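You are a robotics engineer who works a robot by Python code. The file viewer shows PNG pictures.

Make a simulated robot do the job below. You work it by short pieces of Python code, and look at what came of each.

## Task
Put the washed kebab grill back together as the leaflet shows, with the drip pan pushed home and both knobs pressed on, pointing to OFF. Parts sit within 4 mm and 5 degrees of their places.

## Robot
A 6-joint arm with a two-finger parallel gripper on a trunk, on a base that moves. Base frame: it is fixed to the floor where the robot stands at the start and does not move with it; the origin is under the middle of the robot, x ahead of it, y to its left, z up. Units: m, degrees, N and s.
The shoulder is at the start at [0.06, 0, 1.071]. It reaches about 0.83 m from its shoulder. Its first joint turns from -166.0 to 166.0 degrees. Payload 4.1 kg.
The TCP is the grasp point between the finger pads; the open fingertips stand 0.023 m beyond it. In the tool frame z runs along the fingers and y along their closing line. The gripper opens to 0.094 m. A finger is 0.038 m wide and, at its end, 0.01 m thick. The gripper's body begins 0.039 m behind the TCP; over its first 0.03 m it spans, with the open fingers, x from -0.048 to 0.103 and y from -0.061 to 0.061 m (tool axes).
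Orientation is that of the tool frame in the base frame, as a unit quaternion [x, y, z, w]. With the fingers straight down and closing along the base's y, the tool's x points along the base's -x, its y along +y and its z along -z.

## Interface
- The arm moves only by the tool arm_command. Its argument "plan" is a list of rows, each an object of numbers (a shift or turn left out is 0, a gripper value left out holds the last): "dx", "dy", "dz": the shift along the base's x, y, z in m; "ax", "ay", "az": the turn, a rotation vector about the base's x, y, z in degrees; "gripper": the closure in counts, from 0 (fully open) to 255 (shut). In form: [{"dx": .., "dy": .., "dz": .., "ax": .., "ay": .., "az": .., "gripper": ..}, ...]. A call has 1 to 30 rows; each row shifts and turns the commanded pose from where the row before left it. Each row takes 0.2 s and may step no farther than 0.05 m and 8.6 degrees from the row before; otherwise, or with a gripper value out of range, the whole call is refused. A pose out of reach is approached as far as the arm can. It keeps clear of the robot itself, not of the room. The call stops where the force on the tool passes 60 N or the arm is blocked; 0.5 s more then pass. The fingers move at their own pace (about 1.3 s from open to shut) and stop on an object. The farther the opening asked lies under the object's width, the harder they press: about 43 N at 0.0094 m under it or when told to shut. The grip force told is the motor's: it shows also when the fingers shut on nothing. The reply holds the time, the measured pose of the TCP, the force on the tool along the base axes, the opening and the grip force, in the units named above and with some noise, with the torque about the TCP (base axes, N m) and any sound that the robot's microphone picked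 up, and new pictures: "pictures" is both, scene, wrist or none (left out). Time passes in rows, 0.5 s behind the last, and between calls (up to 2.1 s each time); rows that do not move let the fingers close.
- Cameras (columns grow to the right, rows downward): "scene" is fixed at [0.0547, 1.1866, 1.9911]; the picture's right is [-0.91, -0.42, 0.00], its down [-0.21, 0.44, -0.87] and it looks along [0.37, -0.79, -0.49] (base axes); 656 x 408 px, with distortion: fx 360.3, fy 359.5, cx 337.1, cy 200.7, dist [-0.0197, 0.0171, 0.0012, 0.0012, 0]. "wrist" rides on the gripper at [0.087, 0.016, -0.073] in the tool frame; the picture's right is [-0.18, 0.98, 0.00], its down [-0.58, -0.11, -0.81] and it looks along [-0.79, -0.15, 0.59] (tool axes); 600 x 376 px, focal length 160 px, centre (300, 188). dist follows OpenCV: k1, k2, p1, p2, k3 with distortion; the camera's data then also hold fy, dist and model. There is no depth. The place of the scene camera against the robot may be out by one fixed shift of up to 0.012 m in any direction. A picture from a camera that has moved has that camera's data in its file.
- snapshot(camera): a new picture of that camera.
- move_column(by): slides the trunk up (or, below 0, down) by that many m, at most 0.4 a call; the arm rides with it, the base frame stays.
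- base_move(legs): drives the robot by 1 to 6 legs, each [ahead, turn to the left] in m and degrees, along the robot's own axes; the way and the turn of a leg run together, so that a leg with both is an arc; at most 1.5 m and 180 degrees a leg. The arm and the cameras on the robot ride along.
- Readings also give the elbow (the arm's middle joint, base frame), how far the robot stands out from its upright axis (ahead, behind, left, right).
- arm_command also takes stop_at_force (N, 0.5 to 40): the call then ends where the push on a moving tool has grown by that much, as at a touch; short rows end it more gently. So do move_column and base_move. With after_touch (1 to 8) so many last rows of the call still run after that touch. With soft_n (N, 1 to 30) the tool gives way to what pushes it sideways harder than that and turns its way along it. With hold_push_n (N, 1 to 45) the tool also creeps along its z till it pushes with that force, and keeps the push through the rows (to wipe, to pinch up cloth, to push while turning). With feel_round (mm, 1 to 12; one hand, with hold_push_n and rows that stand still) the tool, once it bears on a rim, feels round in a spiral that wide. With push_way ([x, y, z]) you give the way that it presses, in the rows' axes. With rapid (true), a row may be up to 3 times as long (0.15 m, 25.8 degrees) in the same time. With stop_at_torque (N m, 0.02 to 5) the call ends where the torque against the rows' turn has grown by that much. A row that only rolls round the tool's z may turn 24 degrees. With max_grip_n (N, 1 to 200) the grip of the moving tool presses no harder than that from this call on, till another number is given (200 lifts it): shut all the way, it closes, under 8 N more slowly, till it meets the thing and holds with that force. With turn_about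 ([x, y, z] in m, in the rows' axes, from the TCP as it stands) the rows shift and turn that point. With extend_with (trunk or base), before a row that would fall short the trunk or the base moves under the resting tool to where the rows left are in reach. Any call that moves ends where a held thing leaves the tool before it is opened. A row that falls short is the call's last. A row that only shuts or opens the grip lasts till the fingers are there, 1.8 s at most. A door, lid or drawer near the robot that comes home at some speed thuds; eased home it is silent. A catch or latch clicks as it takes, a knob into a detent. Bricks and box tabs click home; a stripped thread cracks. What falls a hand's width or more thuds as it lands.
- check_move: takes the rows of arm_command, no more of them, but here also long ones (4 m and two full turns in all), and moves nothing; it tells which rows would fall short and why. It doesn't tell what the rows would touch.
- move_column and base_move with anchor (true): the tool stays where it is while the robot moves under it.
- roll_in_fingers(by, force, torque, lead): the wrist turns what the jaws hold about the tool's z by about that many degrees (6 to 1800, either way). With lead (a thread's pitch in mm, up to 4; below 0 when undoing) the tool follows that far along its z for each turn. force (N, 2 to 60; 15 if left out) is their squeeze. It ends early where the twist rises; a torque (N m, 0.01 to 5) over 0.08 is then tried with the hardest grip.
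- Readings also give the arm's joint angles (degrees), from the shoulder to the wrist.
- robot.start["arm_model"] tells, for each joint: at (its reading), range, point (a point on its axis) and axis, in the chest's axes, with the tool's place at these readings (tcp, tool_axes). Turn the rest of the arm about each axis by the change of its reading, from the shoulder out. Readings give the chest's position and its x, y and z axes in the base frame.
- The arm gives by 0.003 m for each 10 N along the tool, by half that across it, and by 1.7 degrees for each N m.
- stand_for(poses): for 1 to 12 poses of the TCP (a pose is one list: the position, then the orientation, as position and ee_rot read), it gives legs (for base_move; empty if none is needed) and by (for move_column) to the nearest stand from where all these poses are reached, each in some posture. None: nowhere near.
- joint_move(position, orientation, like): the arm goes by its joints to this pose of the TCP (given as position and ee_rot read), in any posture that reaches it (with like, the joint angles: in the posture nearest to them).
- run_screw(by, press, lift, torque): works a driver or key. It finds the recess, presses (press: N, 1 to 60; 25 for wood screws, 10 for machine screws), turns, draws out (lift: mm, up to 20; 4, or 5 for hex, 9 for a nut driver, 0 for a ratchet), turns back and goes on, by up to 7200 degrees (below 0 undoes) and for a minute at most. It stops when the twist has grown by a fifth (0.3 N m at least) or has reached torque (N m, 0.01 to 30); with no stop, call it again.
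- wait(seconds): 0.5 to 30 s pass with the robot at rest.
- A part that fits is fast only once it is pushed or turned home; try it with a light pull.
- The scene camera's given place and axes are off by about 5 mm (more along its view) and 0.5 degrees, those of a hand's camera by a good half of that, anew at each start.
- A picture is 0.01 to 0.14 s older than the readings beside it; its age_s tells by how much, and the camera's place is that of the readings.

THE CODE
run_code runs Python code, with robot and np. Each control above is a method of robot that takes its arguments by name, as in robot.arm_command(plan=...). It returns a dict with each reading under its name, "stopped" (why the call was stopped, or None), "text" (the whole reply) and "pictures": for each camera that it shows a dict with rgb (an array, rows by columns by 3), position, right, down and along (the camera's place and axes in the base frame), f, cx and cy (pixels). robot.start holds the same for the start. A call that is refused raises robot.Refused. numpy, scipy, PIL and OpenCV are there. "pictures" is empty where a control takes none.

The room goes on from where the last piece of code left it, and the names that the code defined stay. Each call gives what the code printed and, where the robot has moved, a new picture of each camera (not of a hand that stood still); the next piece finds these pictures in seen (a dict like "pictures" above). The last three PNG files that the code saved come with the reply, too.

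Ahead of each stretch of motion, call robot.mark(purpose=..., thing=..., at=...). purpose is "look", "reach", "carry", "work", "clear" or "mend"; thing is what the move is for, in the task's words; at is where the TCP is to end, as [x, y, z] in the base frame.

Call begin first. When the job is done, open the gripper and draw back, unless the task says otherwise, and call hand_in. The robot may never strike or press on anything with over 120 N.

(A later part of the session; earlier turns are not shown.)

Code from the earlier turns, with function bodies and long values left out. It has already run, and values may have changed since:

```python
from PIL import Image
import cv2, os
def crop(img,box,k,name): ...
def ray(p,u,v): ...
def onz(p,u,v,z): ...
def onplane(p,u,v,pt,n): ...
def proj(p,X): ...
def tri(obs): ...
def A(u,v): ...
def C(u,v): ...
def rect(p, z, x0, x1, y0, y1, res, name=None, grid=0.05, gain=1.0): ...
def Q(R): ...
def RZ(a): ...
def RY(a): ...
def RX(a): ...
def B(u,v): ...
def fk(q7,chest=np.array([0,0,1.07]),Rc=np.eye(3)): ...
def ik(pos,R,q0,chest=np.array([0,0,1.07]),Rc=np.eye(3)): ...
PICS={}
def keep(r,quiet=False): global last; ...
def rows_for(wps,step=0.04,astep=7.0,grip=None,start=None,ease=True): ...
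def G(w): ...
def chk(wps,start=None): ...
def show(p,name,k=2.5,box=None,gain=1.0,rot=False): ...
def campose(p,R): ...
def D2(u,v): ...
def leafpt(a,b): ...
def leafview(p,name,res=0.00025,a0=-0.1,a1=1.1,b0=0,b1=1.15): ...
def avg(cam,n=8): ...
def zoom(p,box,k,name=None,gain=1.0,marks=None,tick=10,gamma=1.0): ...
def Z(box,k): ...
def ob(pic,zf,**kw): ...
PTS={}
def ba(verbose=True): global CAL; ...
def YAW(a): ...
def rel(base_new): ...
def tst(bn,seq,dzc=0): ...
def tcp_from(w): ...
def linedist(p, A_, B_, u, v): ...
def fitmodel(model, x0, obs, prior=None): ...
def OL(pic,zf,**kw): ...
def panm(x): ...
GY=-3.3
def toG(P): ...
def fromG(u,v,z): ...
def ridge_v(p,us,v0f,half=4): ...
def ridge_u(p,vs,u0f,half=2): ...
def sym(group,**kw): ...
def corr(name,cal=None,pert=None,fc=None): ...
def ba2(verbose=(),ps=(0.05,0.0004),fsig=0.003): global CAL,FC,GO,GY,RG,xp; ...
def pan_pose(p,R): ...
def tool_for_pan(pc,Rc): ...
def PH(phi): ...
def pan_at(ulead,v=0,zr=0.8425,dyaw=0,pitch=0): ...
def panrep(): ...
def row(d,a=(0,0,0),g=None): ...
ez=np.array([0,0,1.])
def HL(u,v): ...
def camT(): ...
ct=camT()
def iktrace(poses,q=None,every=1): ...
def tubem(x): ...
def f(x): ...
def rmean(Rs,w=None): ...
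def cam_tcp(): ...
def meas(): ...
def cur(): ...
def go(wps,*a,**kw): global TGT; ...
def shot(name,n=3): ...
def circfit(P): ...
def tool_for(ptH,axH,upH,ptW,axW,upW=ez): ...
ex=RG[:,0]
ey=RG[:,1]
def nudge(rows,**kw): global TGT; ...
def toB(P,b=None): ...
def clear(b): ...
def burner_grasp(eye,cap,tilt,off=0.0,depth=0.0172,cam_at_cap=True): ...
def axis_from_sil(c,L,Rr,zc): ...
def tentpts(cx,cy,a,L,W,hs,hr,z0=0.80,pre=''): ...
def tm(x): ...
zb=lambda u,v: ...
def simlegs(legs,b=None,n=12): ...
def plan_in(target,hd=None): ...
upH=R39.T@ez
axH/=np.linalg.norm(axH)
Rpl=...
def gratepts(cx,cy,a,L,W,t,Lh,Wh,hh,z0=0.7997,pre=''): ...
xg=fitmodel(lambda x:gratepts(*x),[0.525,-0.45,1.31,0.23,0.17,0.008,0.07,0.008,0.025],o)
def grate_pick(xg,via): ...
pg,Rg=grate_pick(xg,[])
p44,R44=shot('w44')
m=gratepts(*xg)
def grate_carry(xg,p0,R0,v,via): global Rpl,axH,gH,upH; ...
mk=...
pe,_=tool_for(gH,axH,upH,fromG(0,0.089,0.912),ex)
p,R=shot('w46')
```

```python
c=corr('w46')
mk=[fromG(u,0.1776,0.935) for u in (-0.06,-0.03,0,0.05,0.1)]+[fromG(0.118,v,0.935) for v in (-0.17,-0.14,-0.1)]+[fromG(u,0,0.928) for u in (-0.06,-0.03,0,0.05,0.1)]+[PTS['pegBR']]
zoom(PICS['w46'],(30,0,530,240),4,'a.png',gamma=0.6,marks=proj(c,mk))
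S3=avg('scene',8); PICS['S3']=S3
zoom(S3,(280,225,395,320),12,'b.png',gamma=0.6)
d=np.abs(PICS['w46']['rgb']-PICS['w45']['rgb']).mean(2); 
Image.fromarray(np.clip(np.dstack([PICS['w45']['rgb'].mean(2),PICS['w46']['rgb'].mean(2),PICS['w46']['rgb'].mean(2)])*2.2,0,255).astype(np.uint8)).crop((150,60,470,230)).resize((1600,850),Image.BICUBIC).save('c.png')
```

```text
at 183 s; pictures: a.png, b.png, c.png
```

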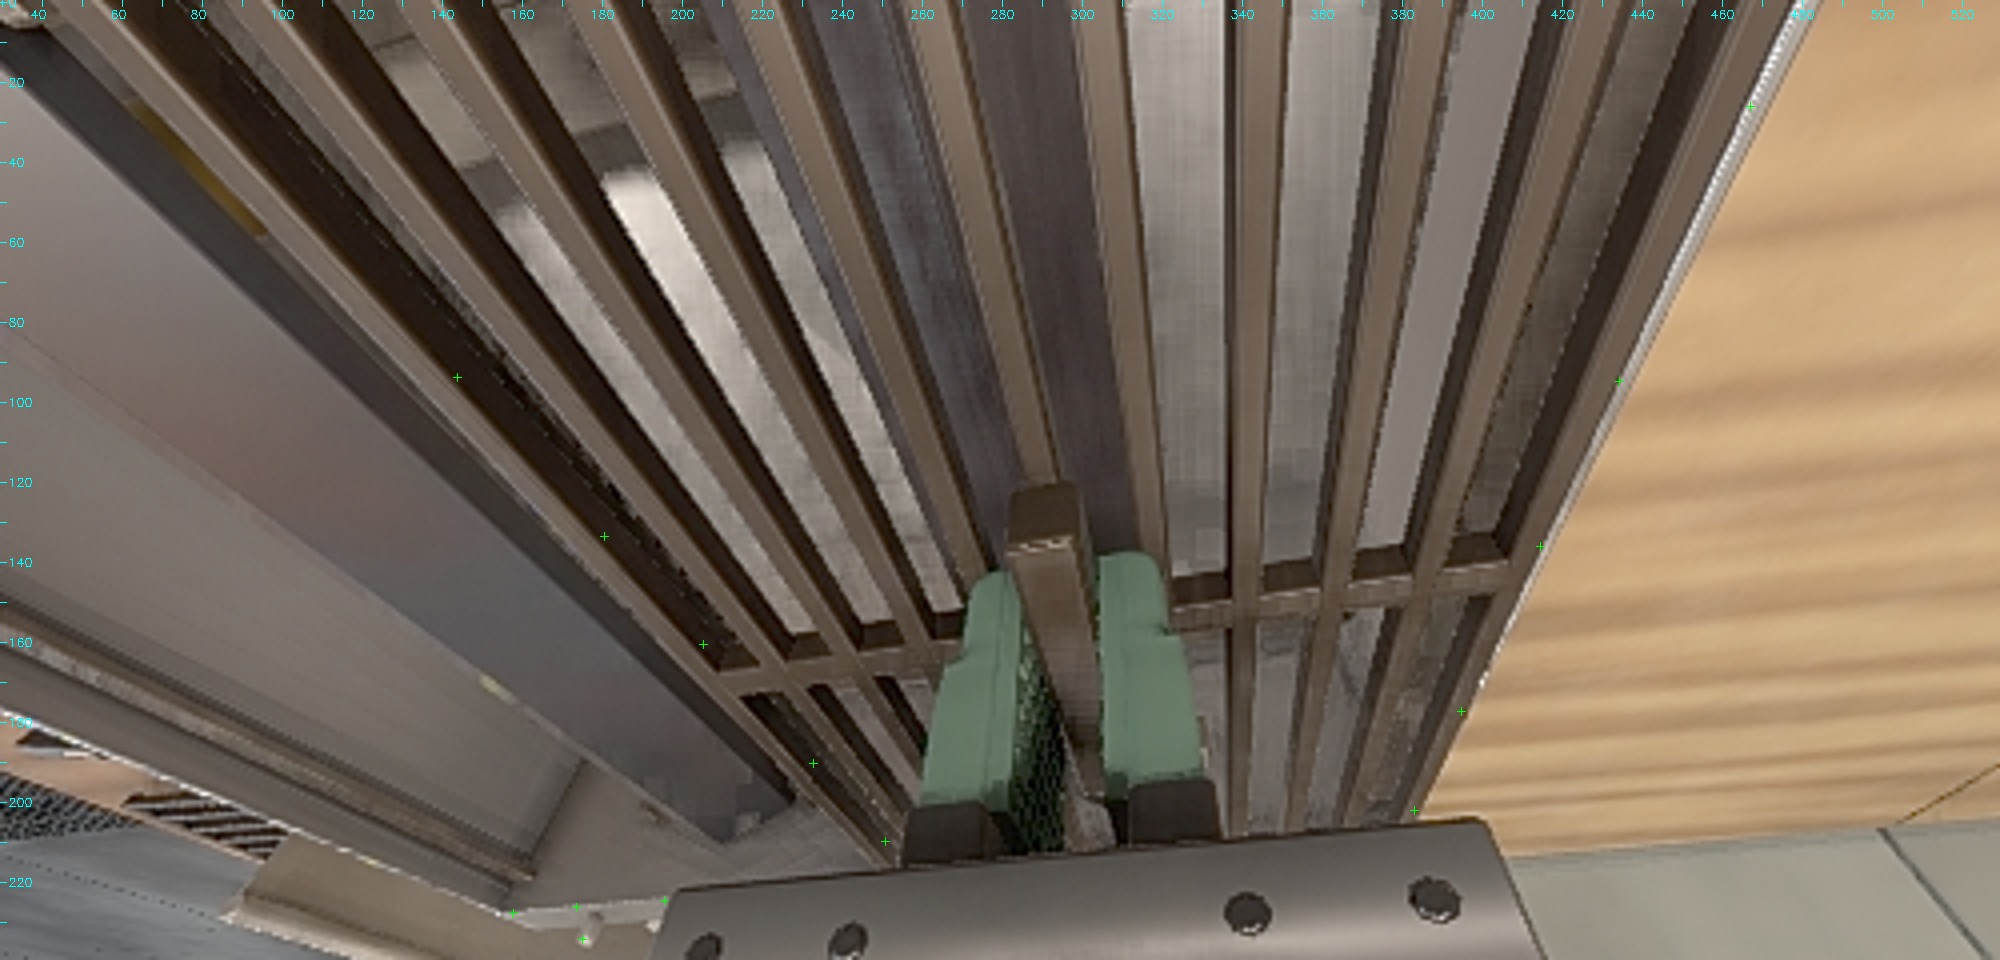

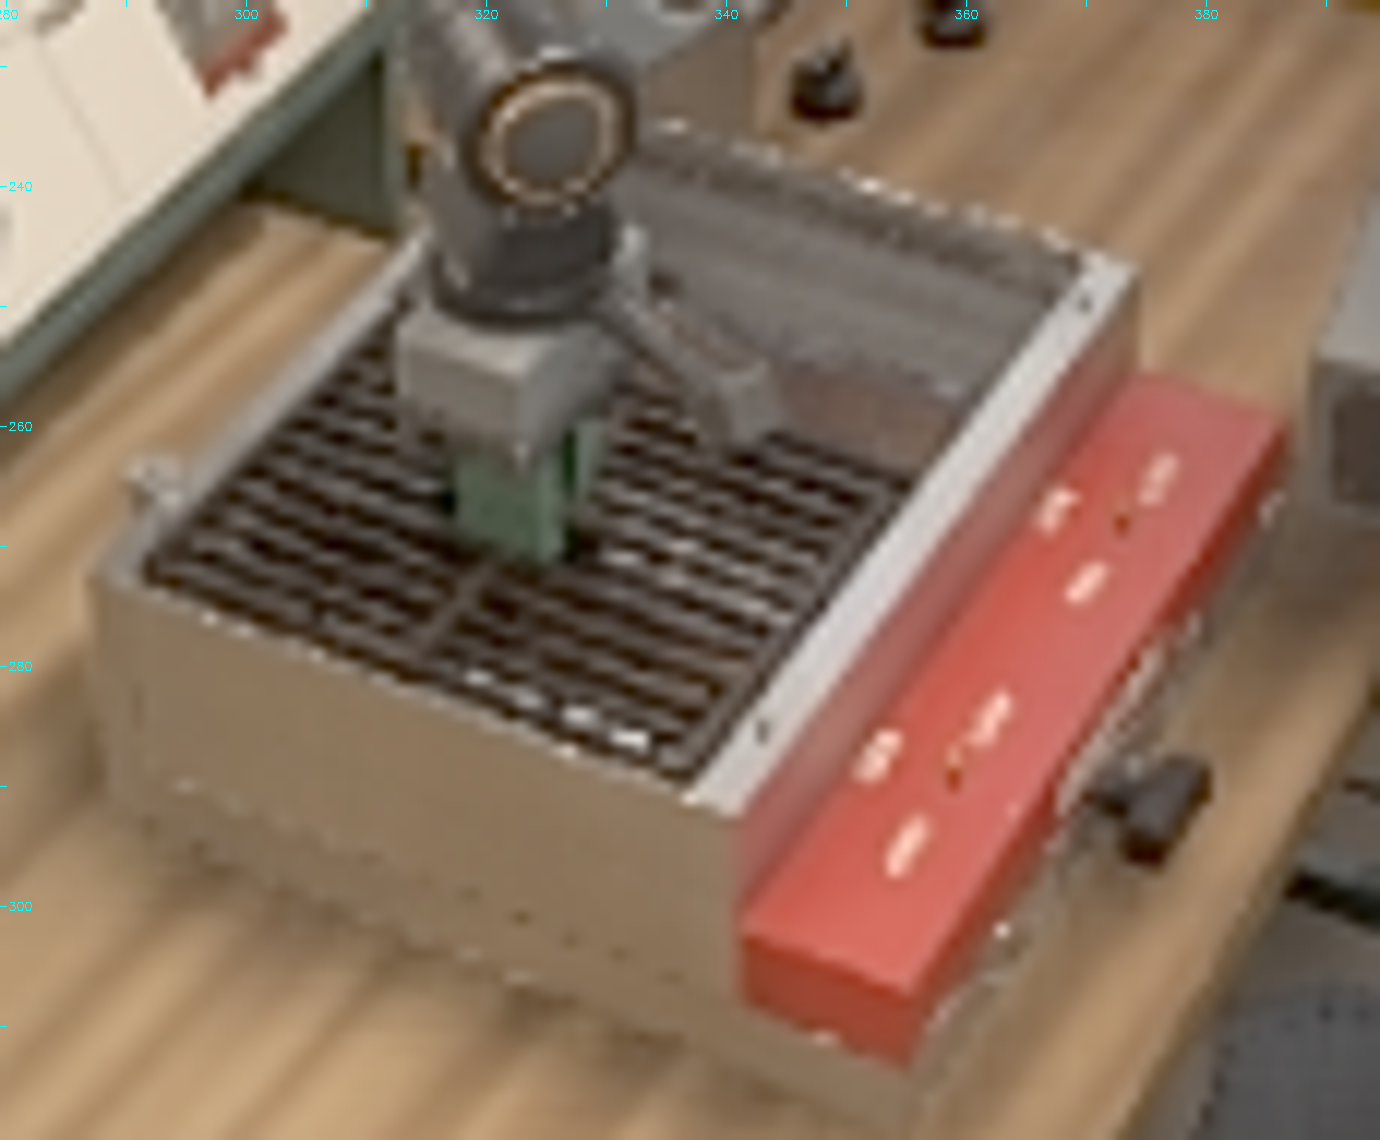

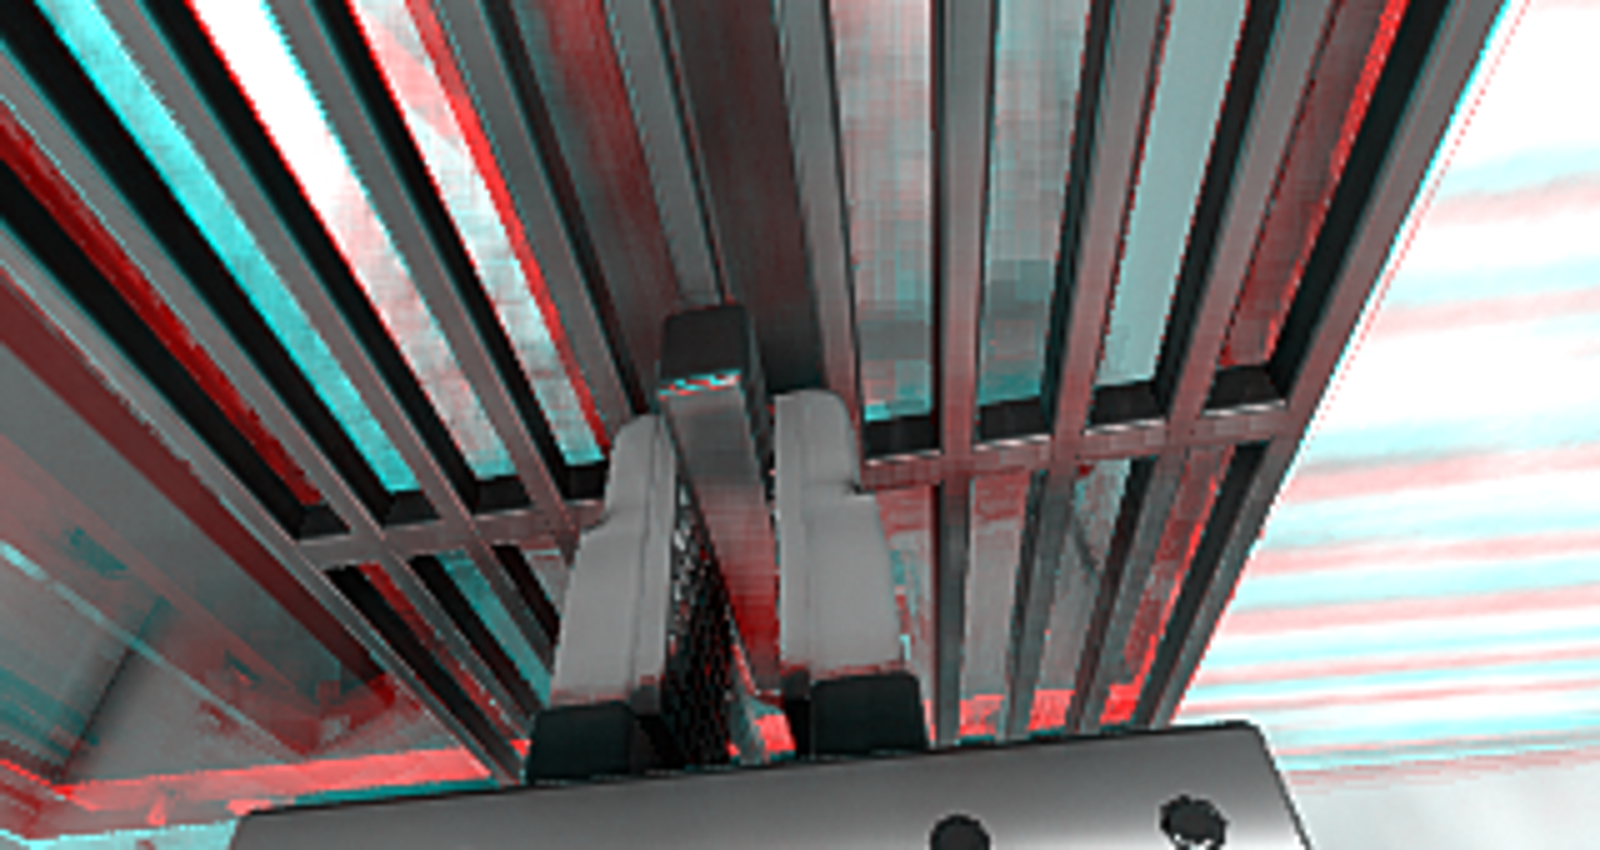

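```python
z45=Z((30,0),4)
for k in ('w44','w45','w46'):
    zoom(PICS[k],(320,130,420,165),14,k+'.png',gamma=0.55)
Image.fromarray(np.vstack([np.array(Image.open(k+'.png')) for k in ('w44','w45','w46')])).save('a.png')
mk=proj(ct if False else camT(),[[x,y,0.0341-0.0087] for x in (0.003,-0.003) for y in (0.03,0.05,0.07)])
zoom(PICS['w45'],(320,130,420,165),14,'b.png',gamma=0.55,marks=mk)
for f_ in ('w44.png','w45.png','w46.png'): os.remove(f_)
```

```text
at 183 s; pictures: a.png, b.png
```

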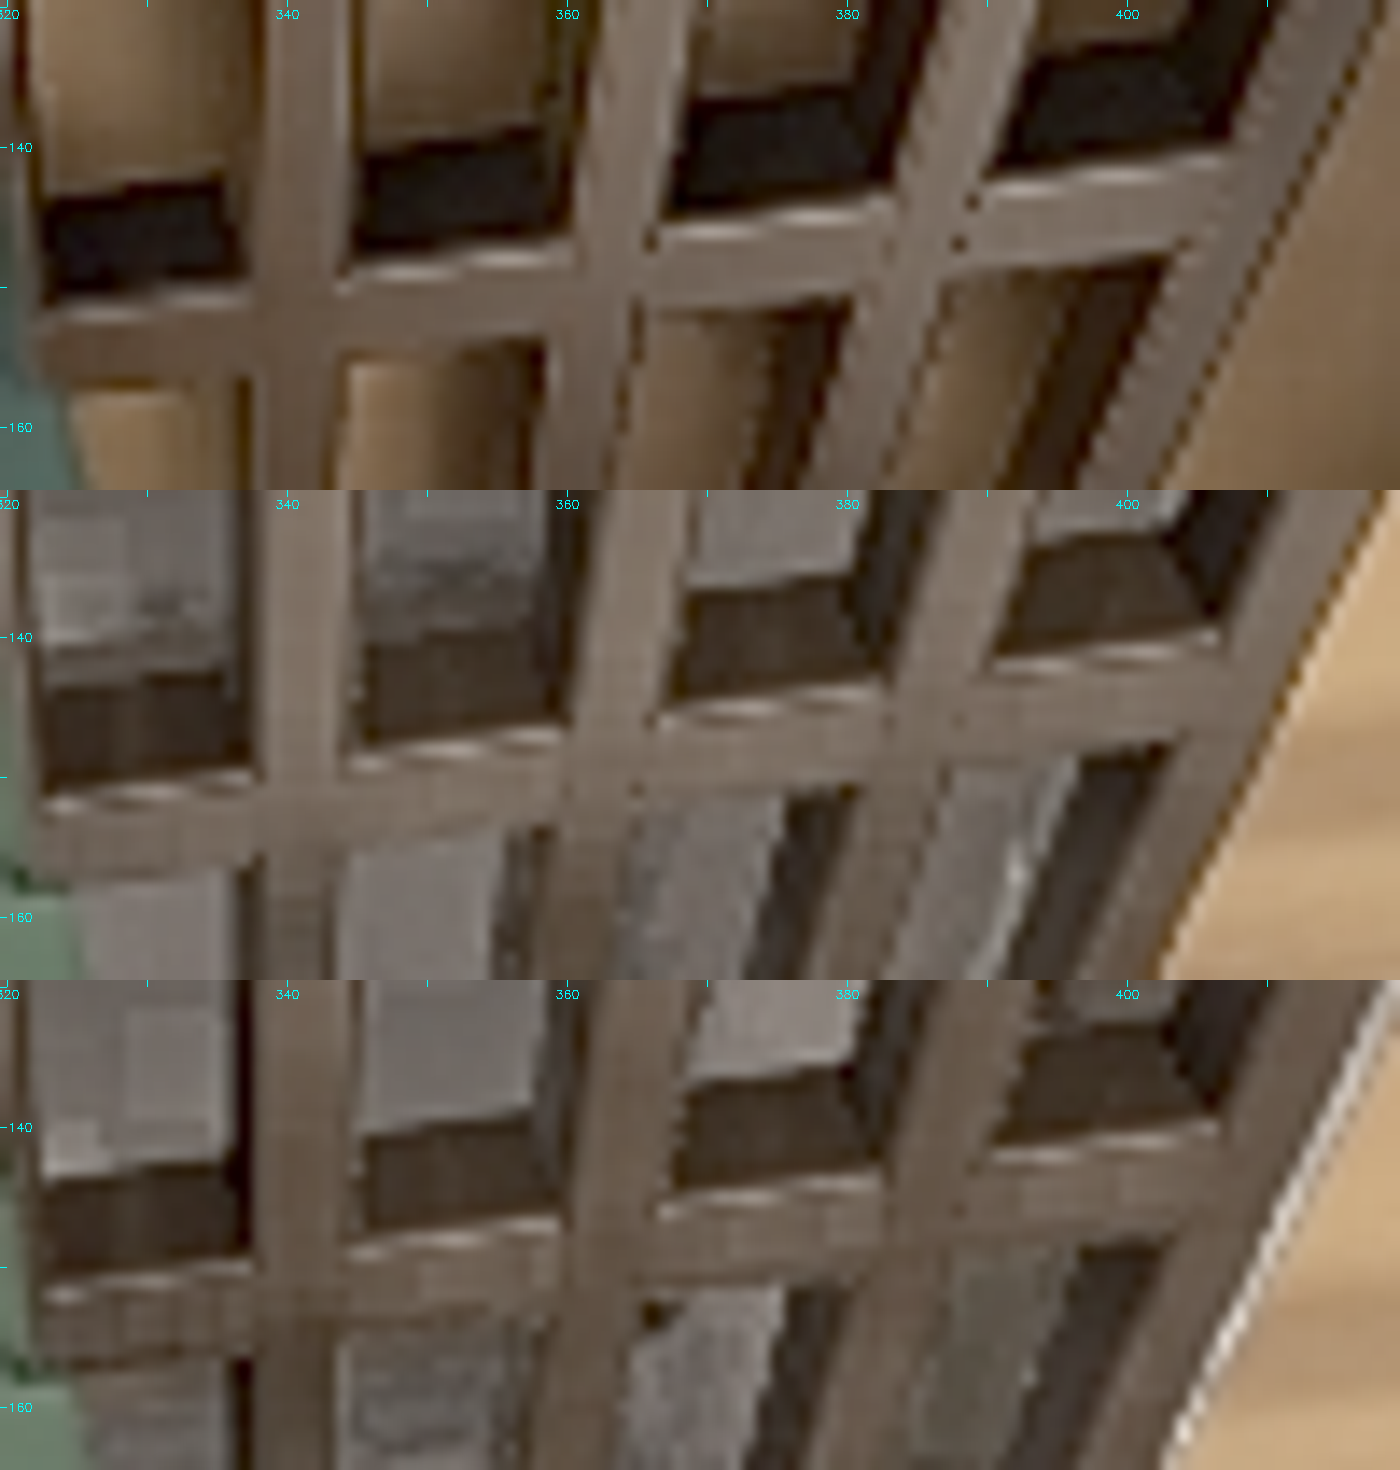

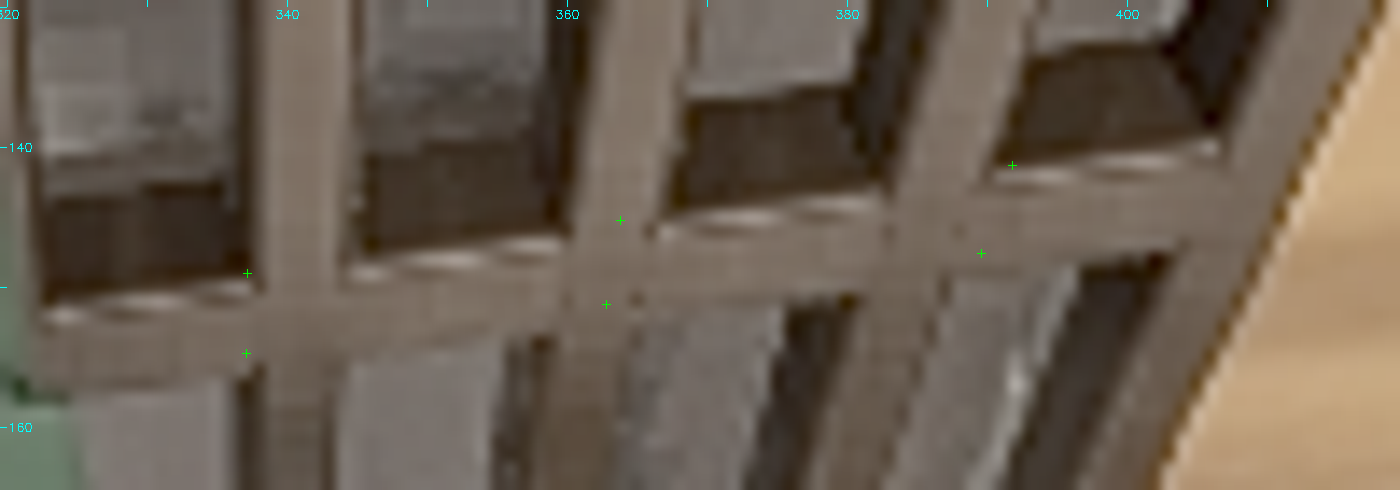

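```python
nudge([row(-0.0022*ex-0.0005*ey),row(0*ez),row(0*ez)])
nudge([row(-0.004*ez)]*5,stop_at_force=7)
p,R=shot('w47'); print(toG(p+R@gH),toG(p+R@(gH+0.115*axH)),toG(p+R@(gH+[0,0.085,0])))
```

```text
t 185.0 stop None p [0.6315 0.0598 0.9655] F [0.9, -0.8, -11.3] T [-0.01, 0.0, -0.03] open 0.0117 grip 42.7
   q [-41.5, 44.2, 0.0, 90.6, 0.1, 44.7, 50.0] base [0.2206, -0.3173, 5.1] chest [0.2225, -0.3151, 1.1562]
   >> mean force: [-0.03, 0.14, -10.61] | joints allow a turn about the tool's z of: [120.0, -220.0]
t 186.5 stop stopped in row 5: the force on the tool changed by as much as was asked; the commanded pose now lies on the row's line, as far along as the tool got p [0.6307 0.062  0.9559] F [2.0, 0.5, -8.8] T [-0.05, 0.13, 0.06] open 0.0117 grip 42.8
   q [-41.4, 45.7, 0.0, 89.9, 0.7, 44.6, 49.4] base [0.2207, -0.3173, 5.0] chest [0.2228, -0.3152, 1.1561]
   >> joints allow a turn about the tool's z of: [120.0, -220.0] | stopped in row 5: the force on the tool changed by as much as was asked; the commanded pose now lies on the row's line, as far along as the tool got
[-0.0031  0.0899  0.9218] [0.1119 0.0897 0.9208] [-0.0029  0.1749  0.9219]
at 186 s; pictures: scene, wrist
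```

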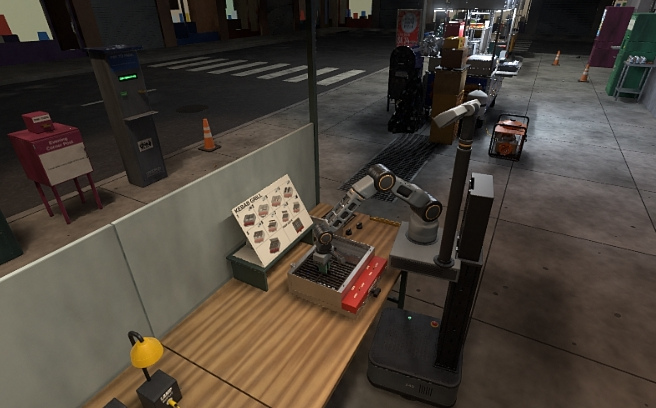

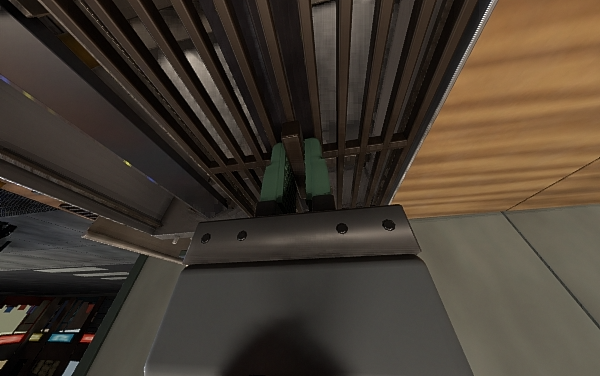

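```python
nudge([row(0.0012*ex),row(-0.004*ez),row(0*ez),row(0*ez)])
p,R=shot('w48'); print(toG(p+R@gH),toG(p+R@(gH+0.115*axH)),toG(p+R@(gH+[0,0.085,0])))
zoom(PICS['w24'],(340,0,600,200),6,'a.png',gamma=0.55)
zoom(PICS['w23'],(260,0,480,130),7,'b.png',gamma=0.55)
zoom(PICS['w43'],(60,45,240,185),8,'c.png',gamma=0.55);
```

```text
t 187.3 stop None p [0.6311 0.0616 0.9559] F [0.0, 1.3, -2.0] T [0.03, 0.43, -0.07] open 0.0117 grip 42.5
   q [-41.3, 45.9, 0.0, 89.6, 0.5, 44.7, 49.5] base [0.2206, -0.3173, 5.1] chest [0.2221, -0.3154, 1.1563]
   >> mean force: [0.07, 0.79, -2.01] | joints allow a turn about the tool's z of: [120.0, -220.0]
[-0.0023  0.0896  0.9197] [0.1127 0.0895 0.9187] [-0.0022  0.1746  0.9197]
at 187 s; pictures: scene, wrist, a.png, b.png, c.png
```

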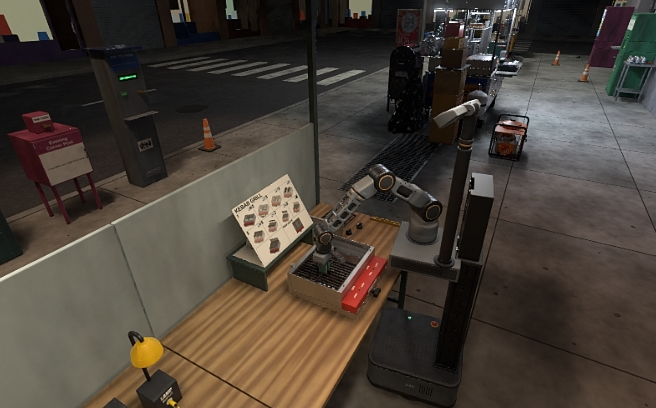

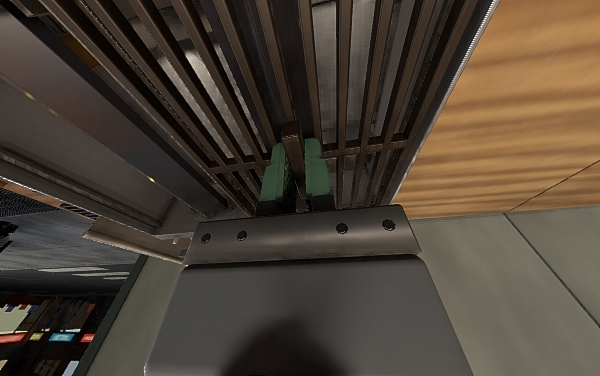

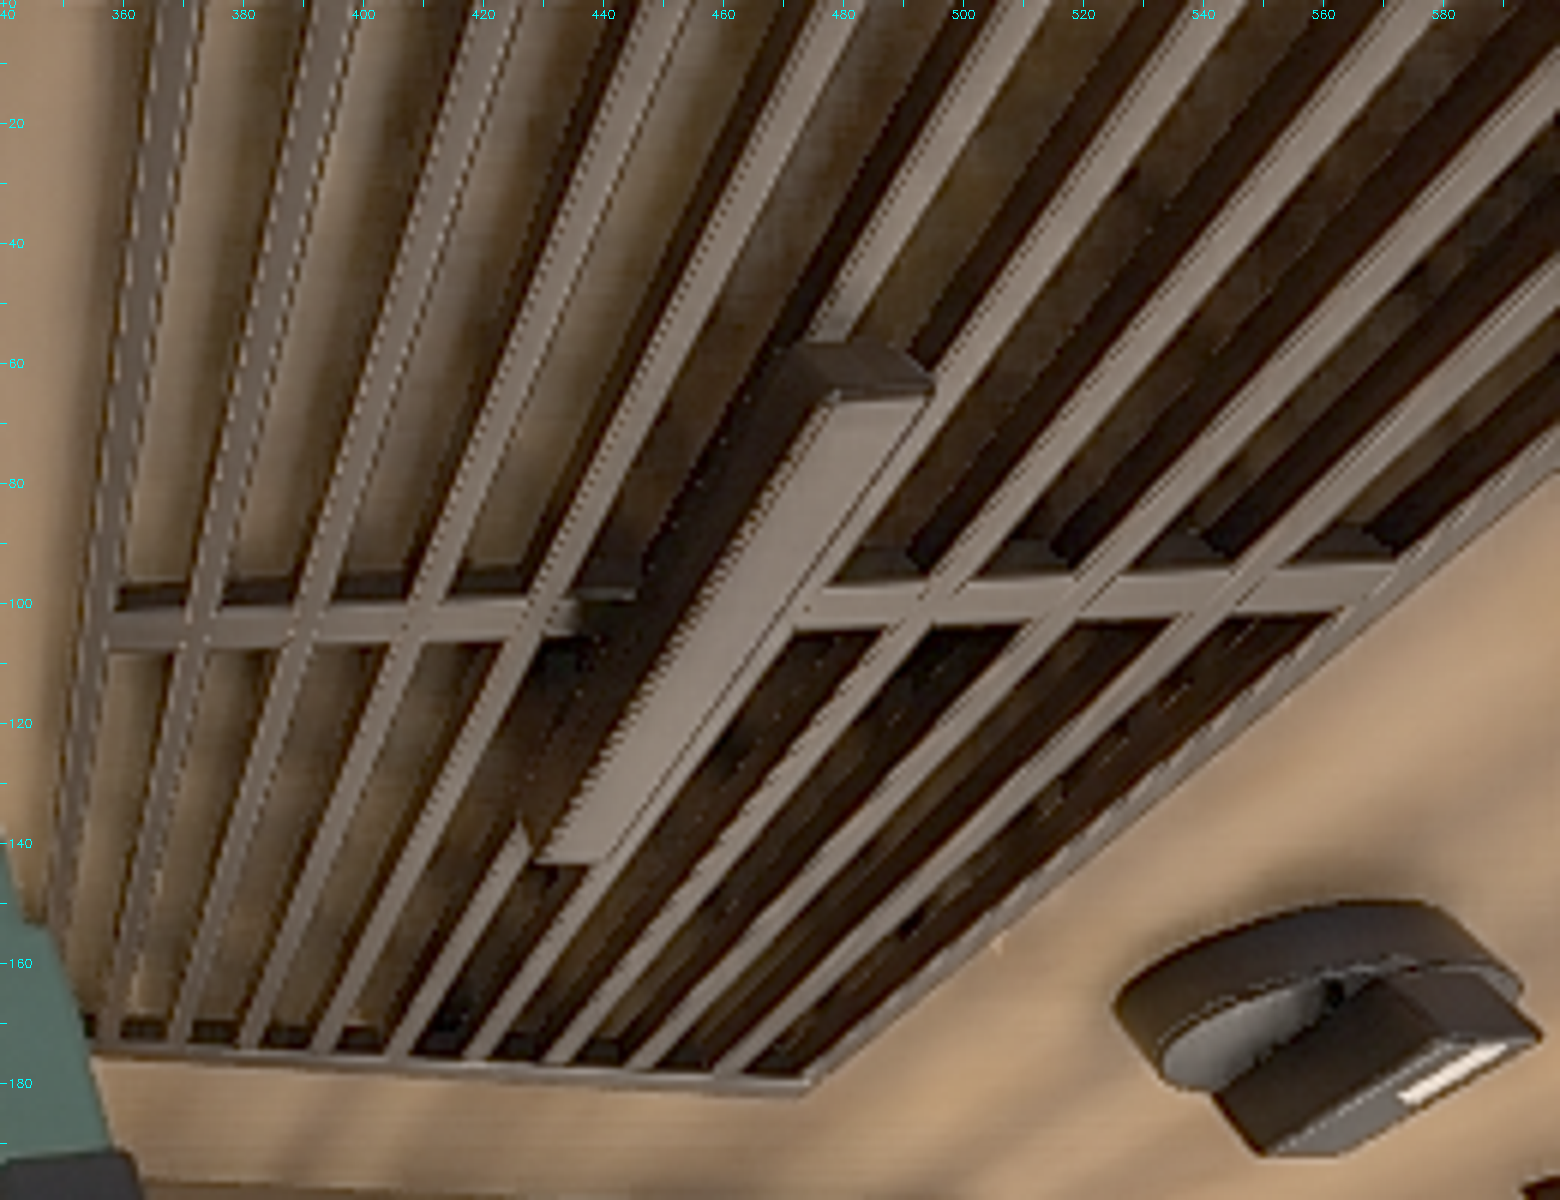

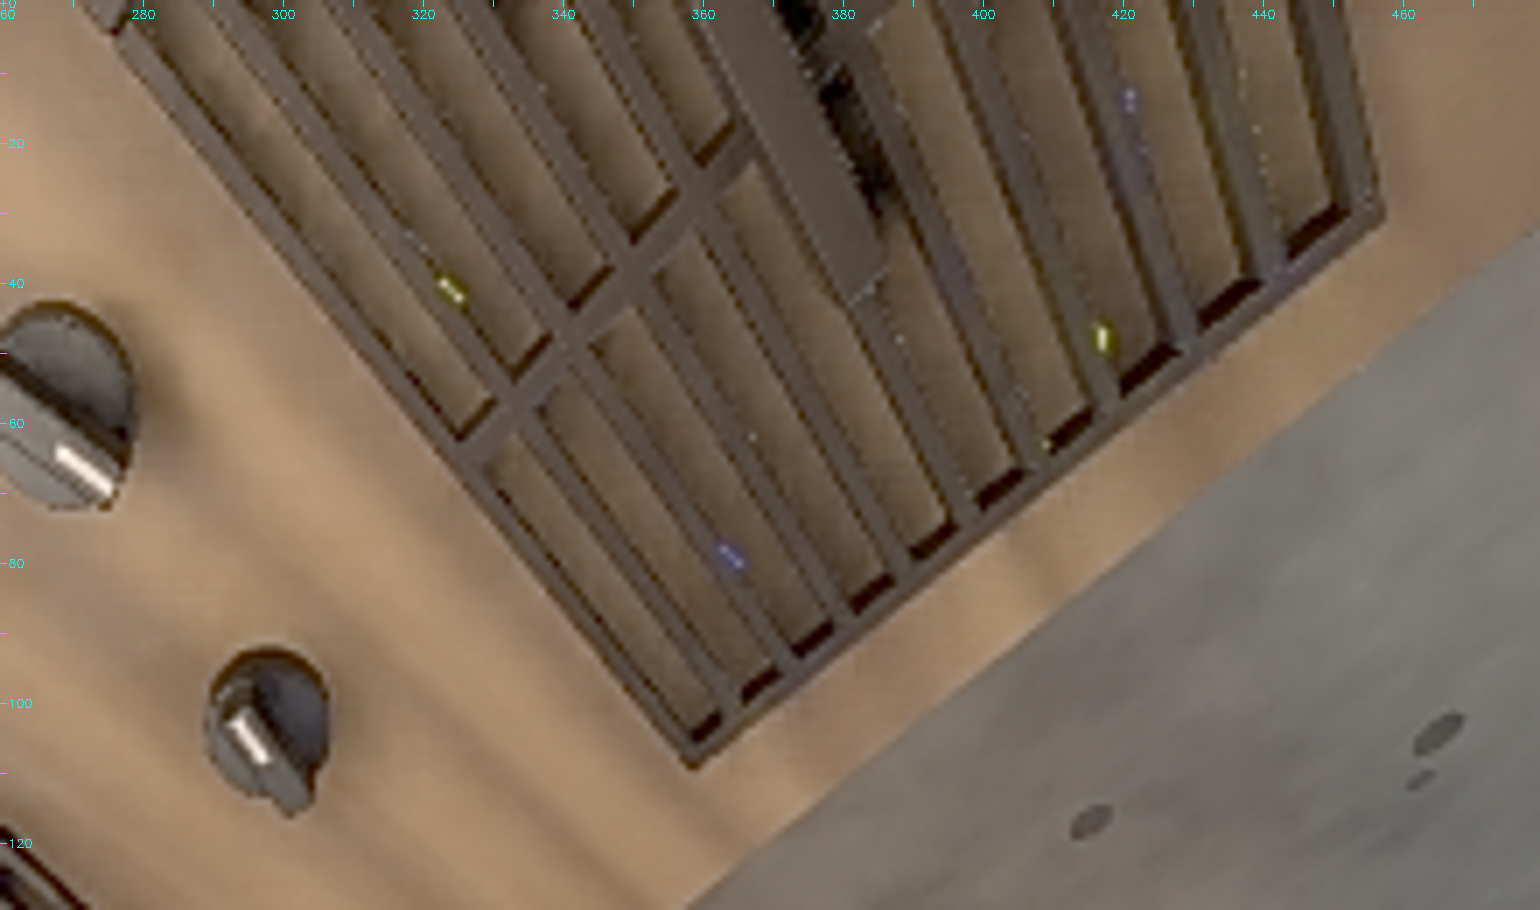

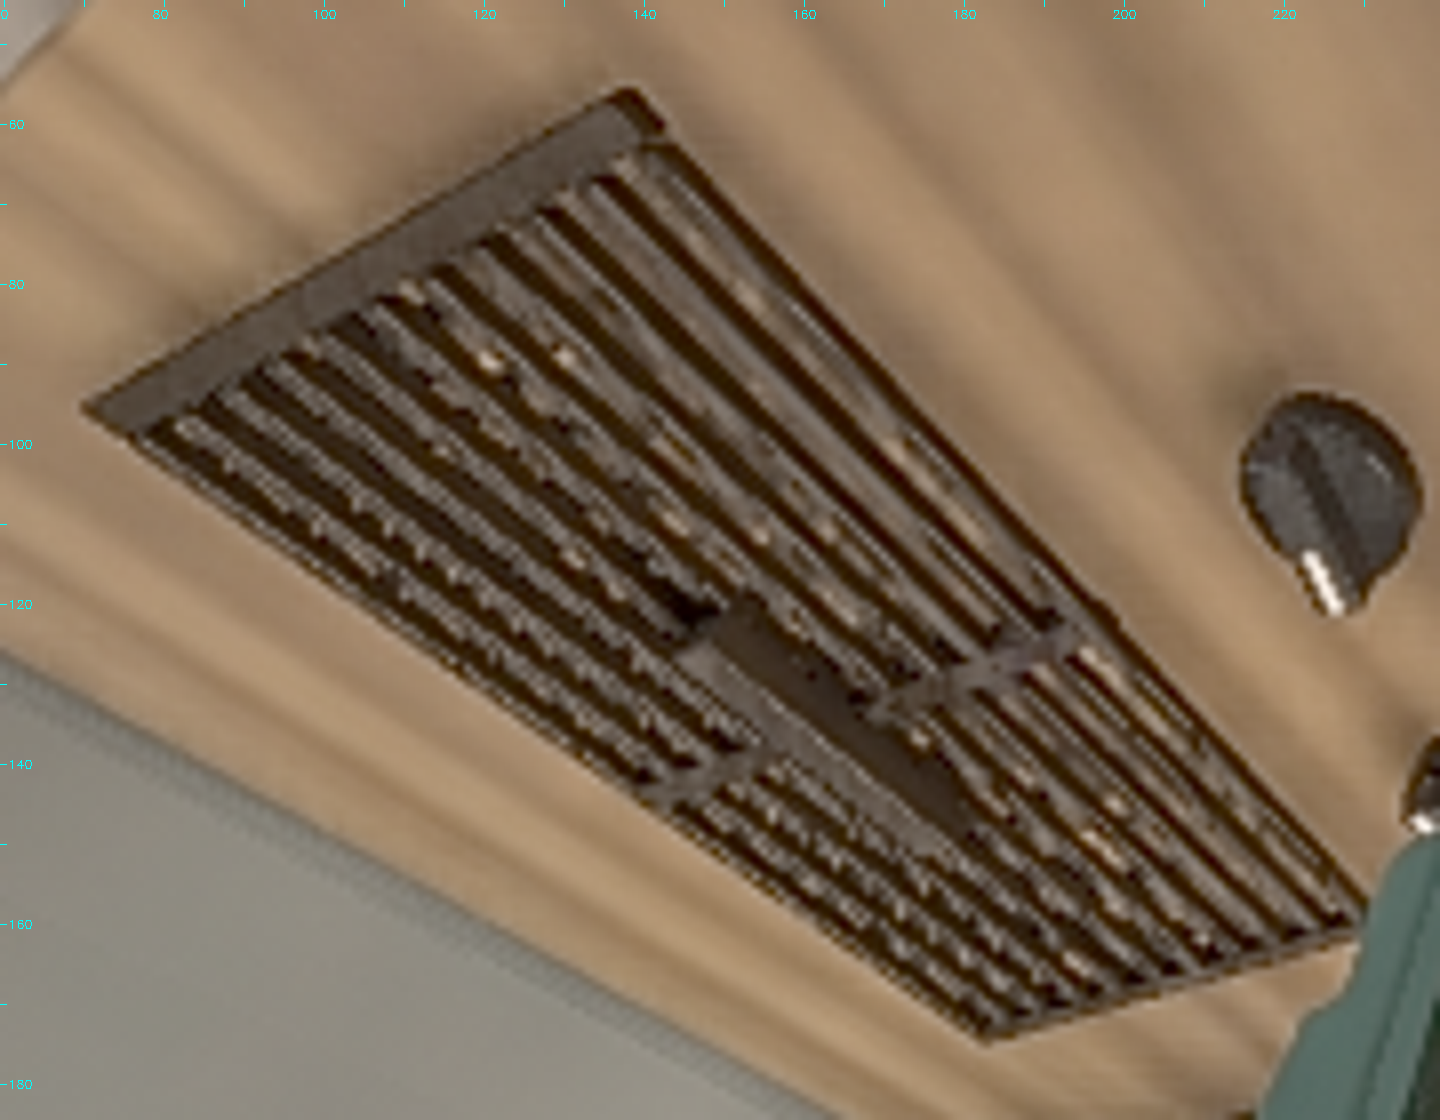

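```python
o=OL('w24',Z((340,0),6),hnR=[(836,396)],hnL=[(930,392)],hfL=[(604,864)],hfR=[(535,862)],fL=[(808,1097)],L=[(1500,517),(1100,858)],f=[(200,1055),(600,1084)],R=[(152,50),(60,800)])
o+=OL('w23',Z((260,0),7),nL=[(693,772)],nR=[(1386,218)],L=[(200,146),(520,545)],n=[(1000,527)],R=[(1352,40)])
o+=OL('w43',Z((60,45),8),nR=[(80,407)],fR=[(985,1047)],n=[(350,248)],R=[(500,714)],nLb=[(634,85)])
xg2=fitmodel(lambda x:gratepts(*x),[0.855,-0.535,1.44,0.23,0.17,0.0087,0.069,0.0104,0.0264],o,prior=[(4,0.171,0.001),(5,0.009,0.001)]); print(np.degrees(xg2[2]))
nudge([row(0*ez,g=G(0.032)),row(0*ez),row(0*ez)])
robot.mark(purpose="reach",thing="cooking grate",at=[xg2[0],xg2[1],0.834])
p,R=cur()
go([(p+[0,0,0.04],R),([0.625,-0.02,1.04],YAW(8))],0.035)
shot('w49')
m=gratepts(*fromG(0,0.089,0)[:2],np.radians(GY),*xg[3:],z0=0.9205)
mk=[m['nL']*t+m['fL']*(1-t) for t in np.linspace(0,1,8)]+[m['nR']*t+m['fR']*(1-t) for t in np.linspace(0,1,8)]+[m[k] for k in ('hnL','hnR','hfL','hfR')]
zoom(PICS['w49'],(200,0,600,220),5,'a.png',gamma=0.6,marks=proj(corr('w49'),mk));
```

```text
x [ 0.8526 -0.5321  1.4475  0.2287  0.1719  0.0084  0.0685  0.0091  0.0252] 
sd [0.0002 0.0003 0.0023 0.0007 0.0005 0.0004 0.0005 0.0004 0.0005] 
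res [-0.   0.3  0.4 -0.3 -0.2 -0.3  1.2 -0.1 -1.   0.   0.1 -1.  -1.1 -0.2  0.5  0.3 -0.1 -0.5  0.7 -1.2 -0.1  0.5 -0.5 -0.9 -0.4  0.4 -0.1 -0.2 -0.1
  0.8 -0.1 -0.2  0.4 -0.2]
82.93681224348676
t 189.3 stop None p [0.6316 0.0603 0.9568] F [-0.5, 0.6, 0.4] T [0.02, 0.01, 0.03] open 0.0317 grip 0.0
   q [-41.3, 45.8, 0.0, 89.7, 0.5, 44.7, 49.5] base [0.2207, -0.3173, 5.1] chest [0.222, -0.3156, 1.1562]
   >> mean force: [-0.08, -0.35, -1.44] | joints allow a turn about the tool's z of: [120.0, -220.0]
t 190.9 stop None p [ 0.6242 -0.0212  1.0382] F [0.5, -0.4, -0.4] T [0.02, -0.02, 0.0] open 0.0317 grip 0.1
   q [-35.2, 27.3, 0.0, 105.8, -0.6, 46.2, 32.4] base [0.2206, -0.3173, 5.1] chest [0.222, -0.3156, 1.1562]
   >> joints allow a turn about the tool's z of: [140.0, -200.0]
at 191 s; pictures: scene, wrist, a.png
```

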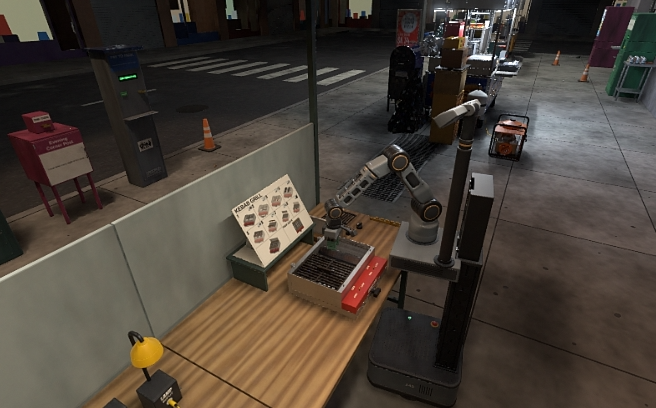

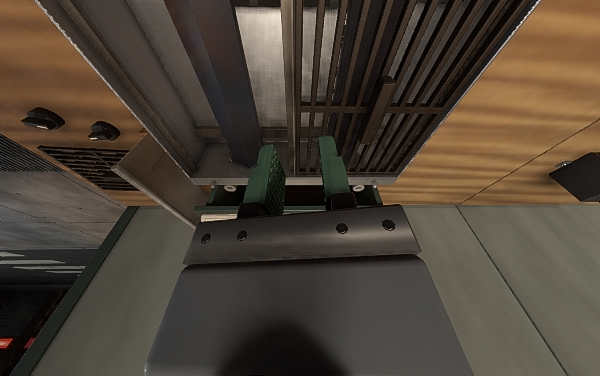

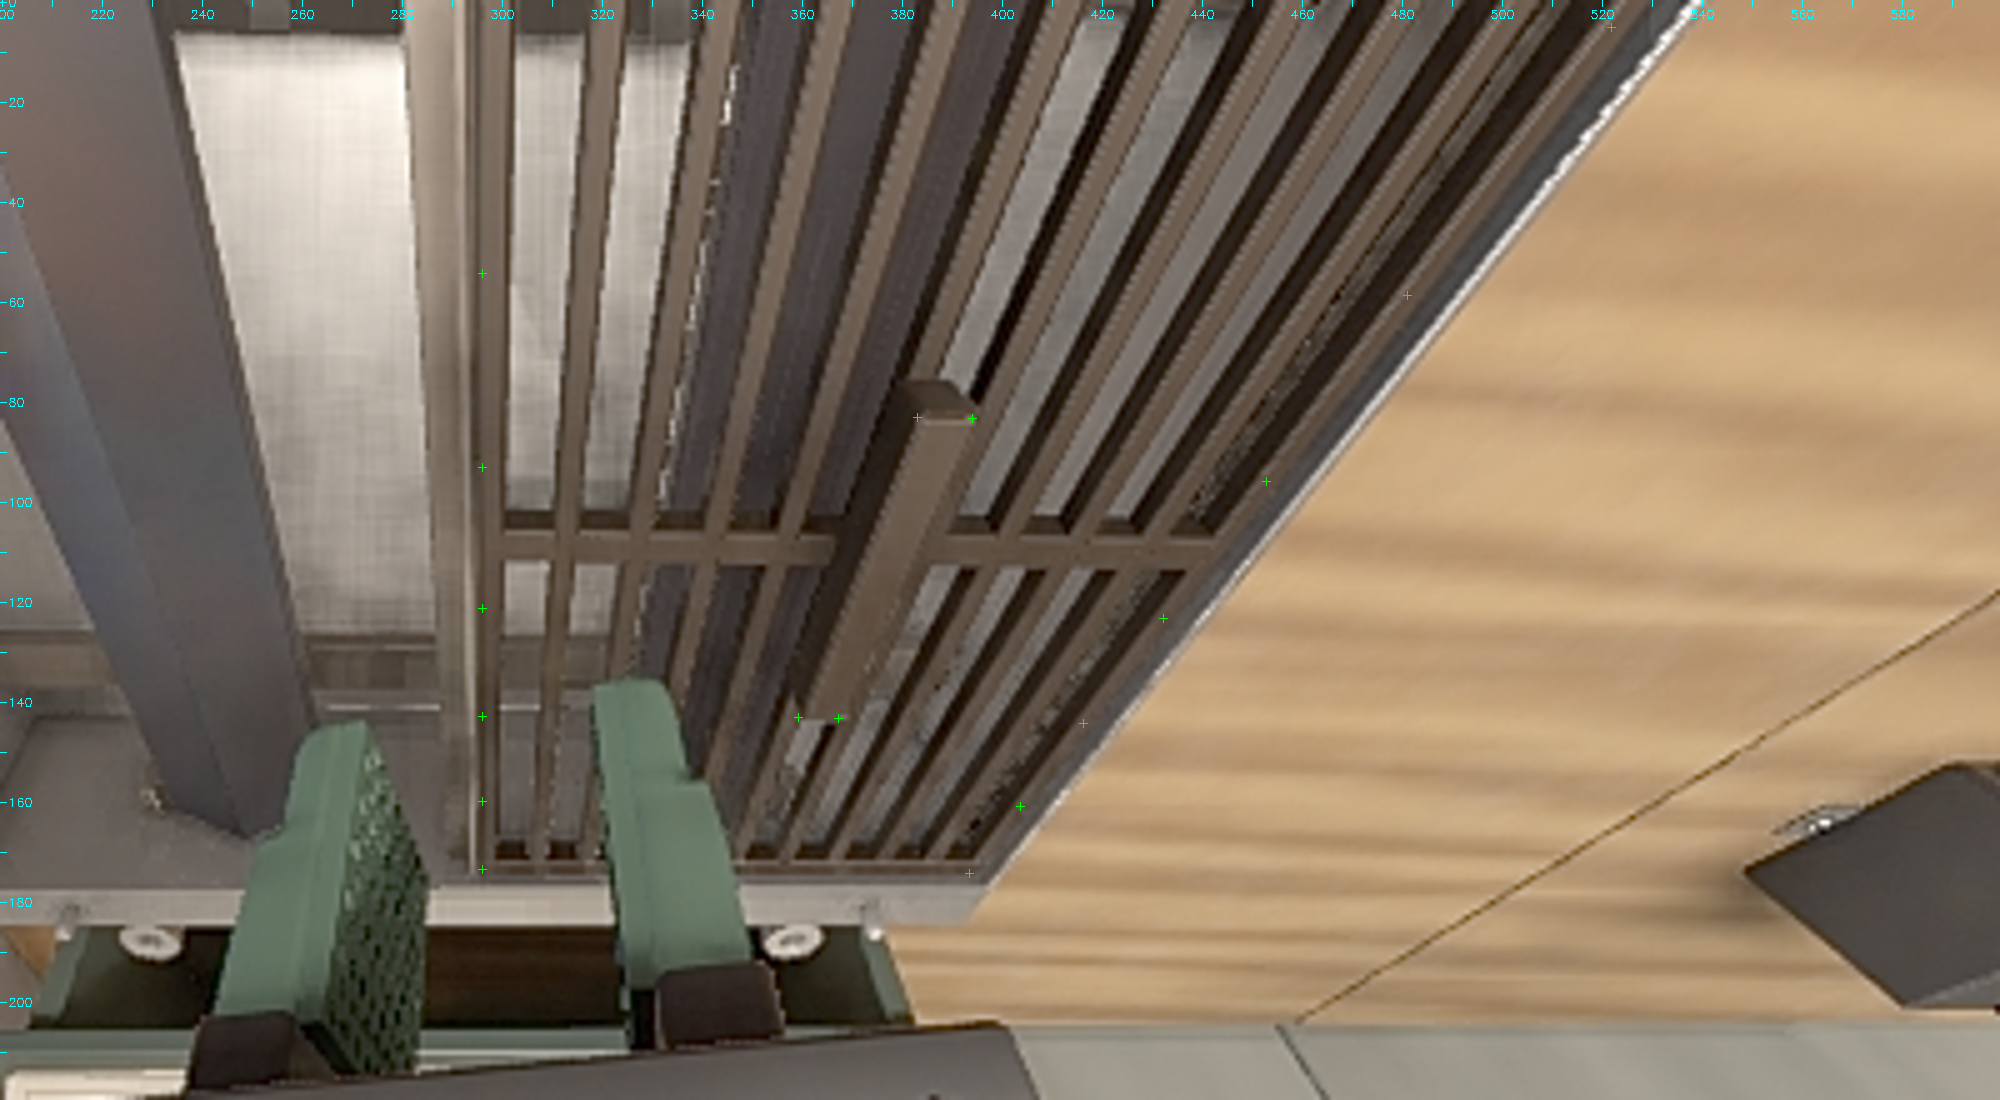

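```python
Rg=YAW(np.degrees(xg2[2])); pg=np.array([xg2[0],xg2[1],0.8345])
go([([0.76,-0.38,1.02],YAW(55)),(pg+[-0.008,0.005,0.075],Rg),(pg+[0,0,0.012],Rg)],0.04)
go([(pg,Rg)],0.006,stop_at_force=4)
nudge([row([0,0,0],g=255)])
p50,R50=shot('w50'); print(p50)
mk=proj(camT(),[[x,y,p50[2]-0.809] for x in (0.003,-0.003) for y in (0.03,0.05,0.07,-0.03,-0.05,-0.07)]+[[x,s*0.0855,p50[2]-0.809] for x in (0.06,0.03,-0.03,-0.06) for s in (1,-1)])
zoom(PICS['w50'],(120,60,460,220),6,'a.png',gamma=0.55,marks=mk);
```

```text
t 195.1 stop None p [ 0.8525 -0.5326  0.8441] F [0.0, -0.6, 0.7] T [0.0, -0.01, 0.01] open 0.0317 grip 0.0
   q [26.4, 79.1, 0.0, 45.0, 0.2, 55.9, -104.3] base [0.2206, -0.3173, 5.1] chest [0.2211, -0.3147, 1.1572]
   >> joints allow a turn about the tool's z of: [270.0, -60.0]
t 195.9 stop None p [ 0.8528 -0.5314  0.8341] F [0.4, -0.5, -0.7] T [0.02, 0.0, -0.01] open 0.0317 grip 0.0
   q [26.4, 81.1, 0.0, 43.0, 0.2, 56.0, -104.2] base [0.2206, -0.3173, 5.1] chest [0.2211, -0.3147, 1.1572]
   >> joints allow a turn about the tool's z of: [270.0, -60.0]
t 196.8 stop None p [ 0.8528 -0.5313  0.8341] F [0.2, -0.5, 0.1] T [-0.01, 0.0, -0.02] open 0.0116 grip 43.2
   q [26.3, 81.1, 0.0, 42.9, 0.2, 56.0, -104.2] base [0.2206, -0.3173, 5.1] chest [0.2211, -0.3147, 1.1572]
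   >> mean force: [0.15, -0.02, 0.27] | joints allow a turn about the tool's z of: [270.0, -60.0]
[ 0.8528 -0.532   0.8341]
at 197 s; pictures: scene, wrist
```

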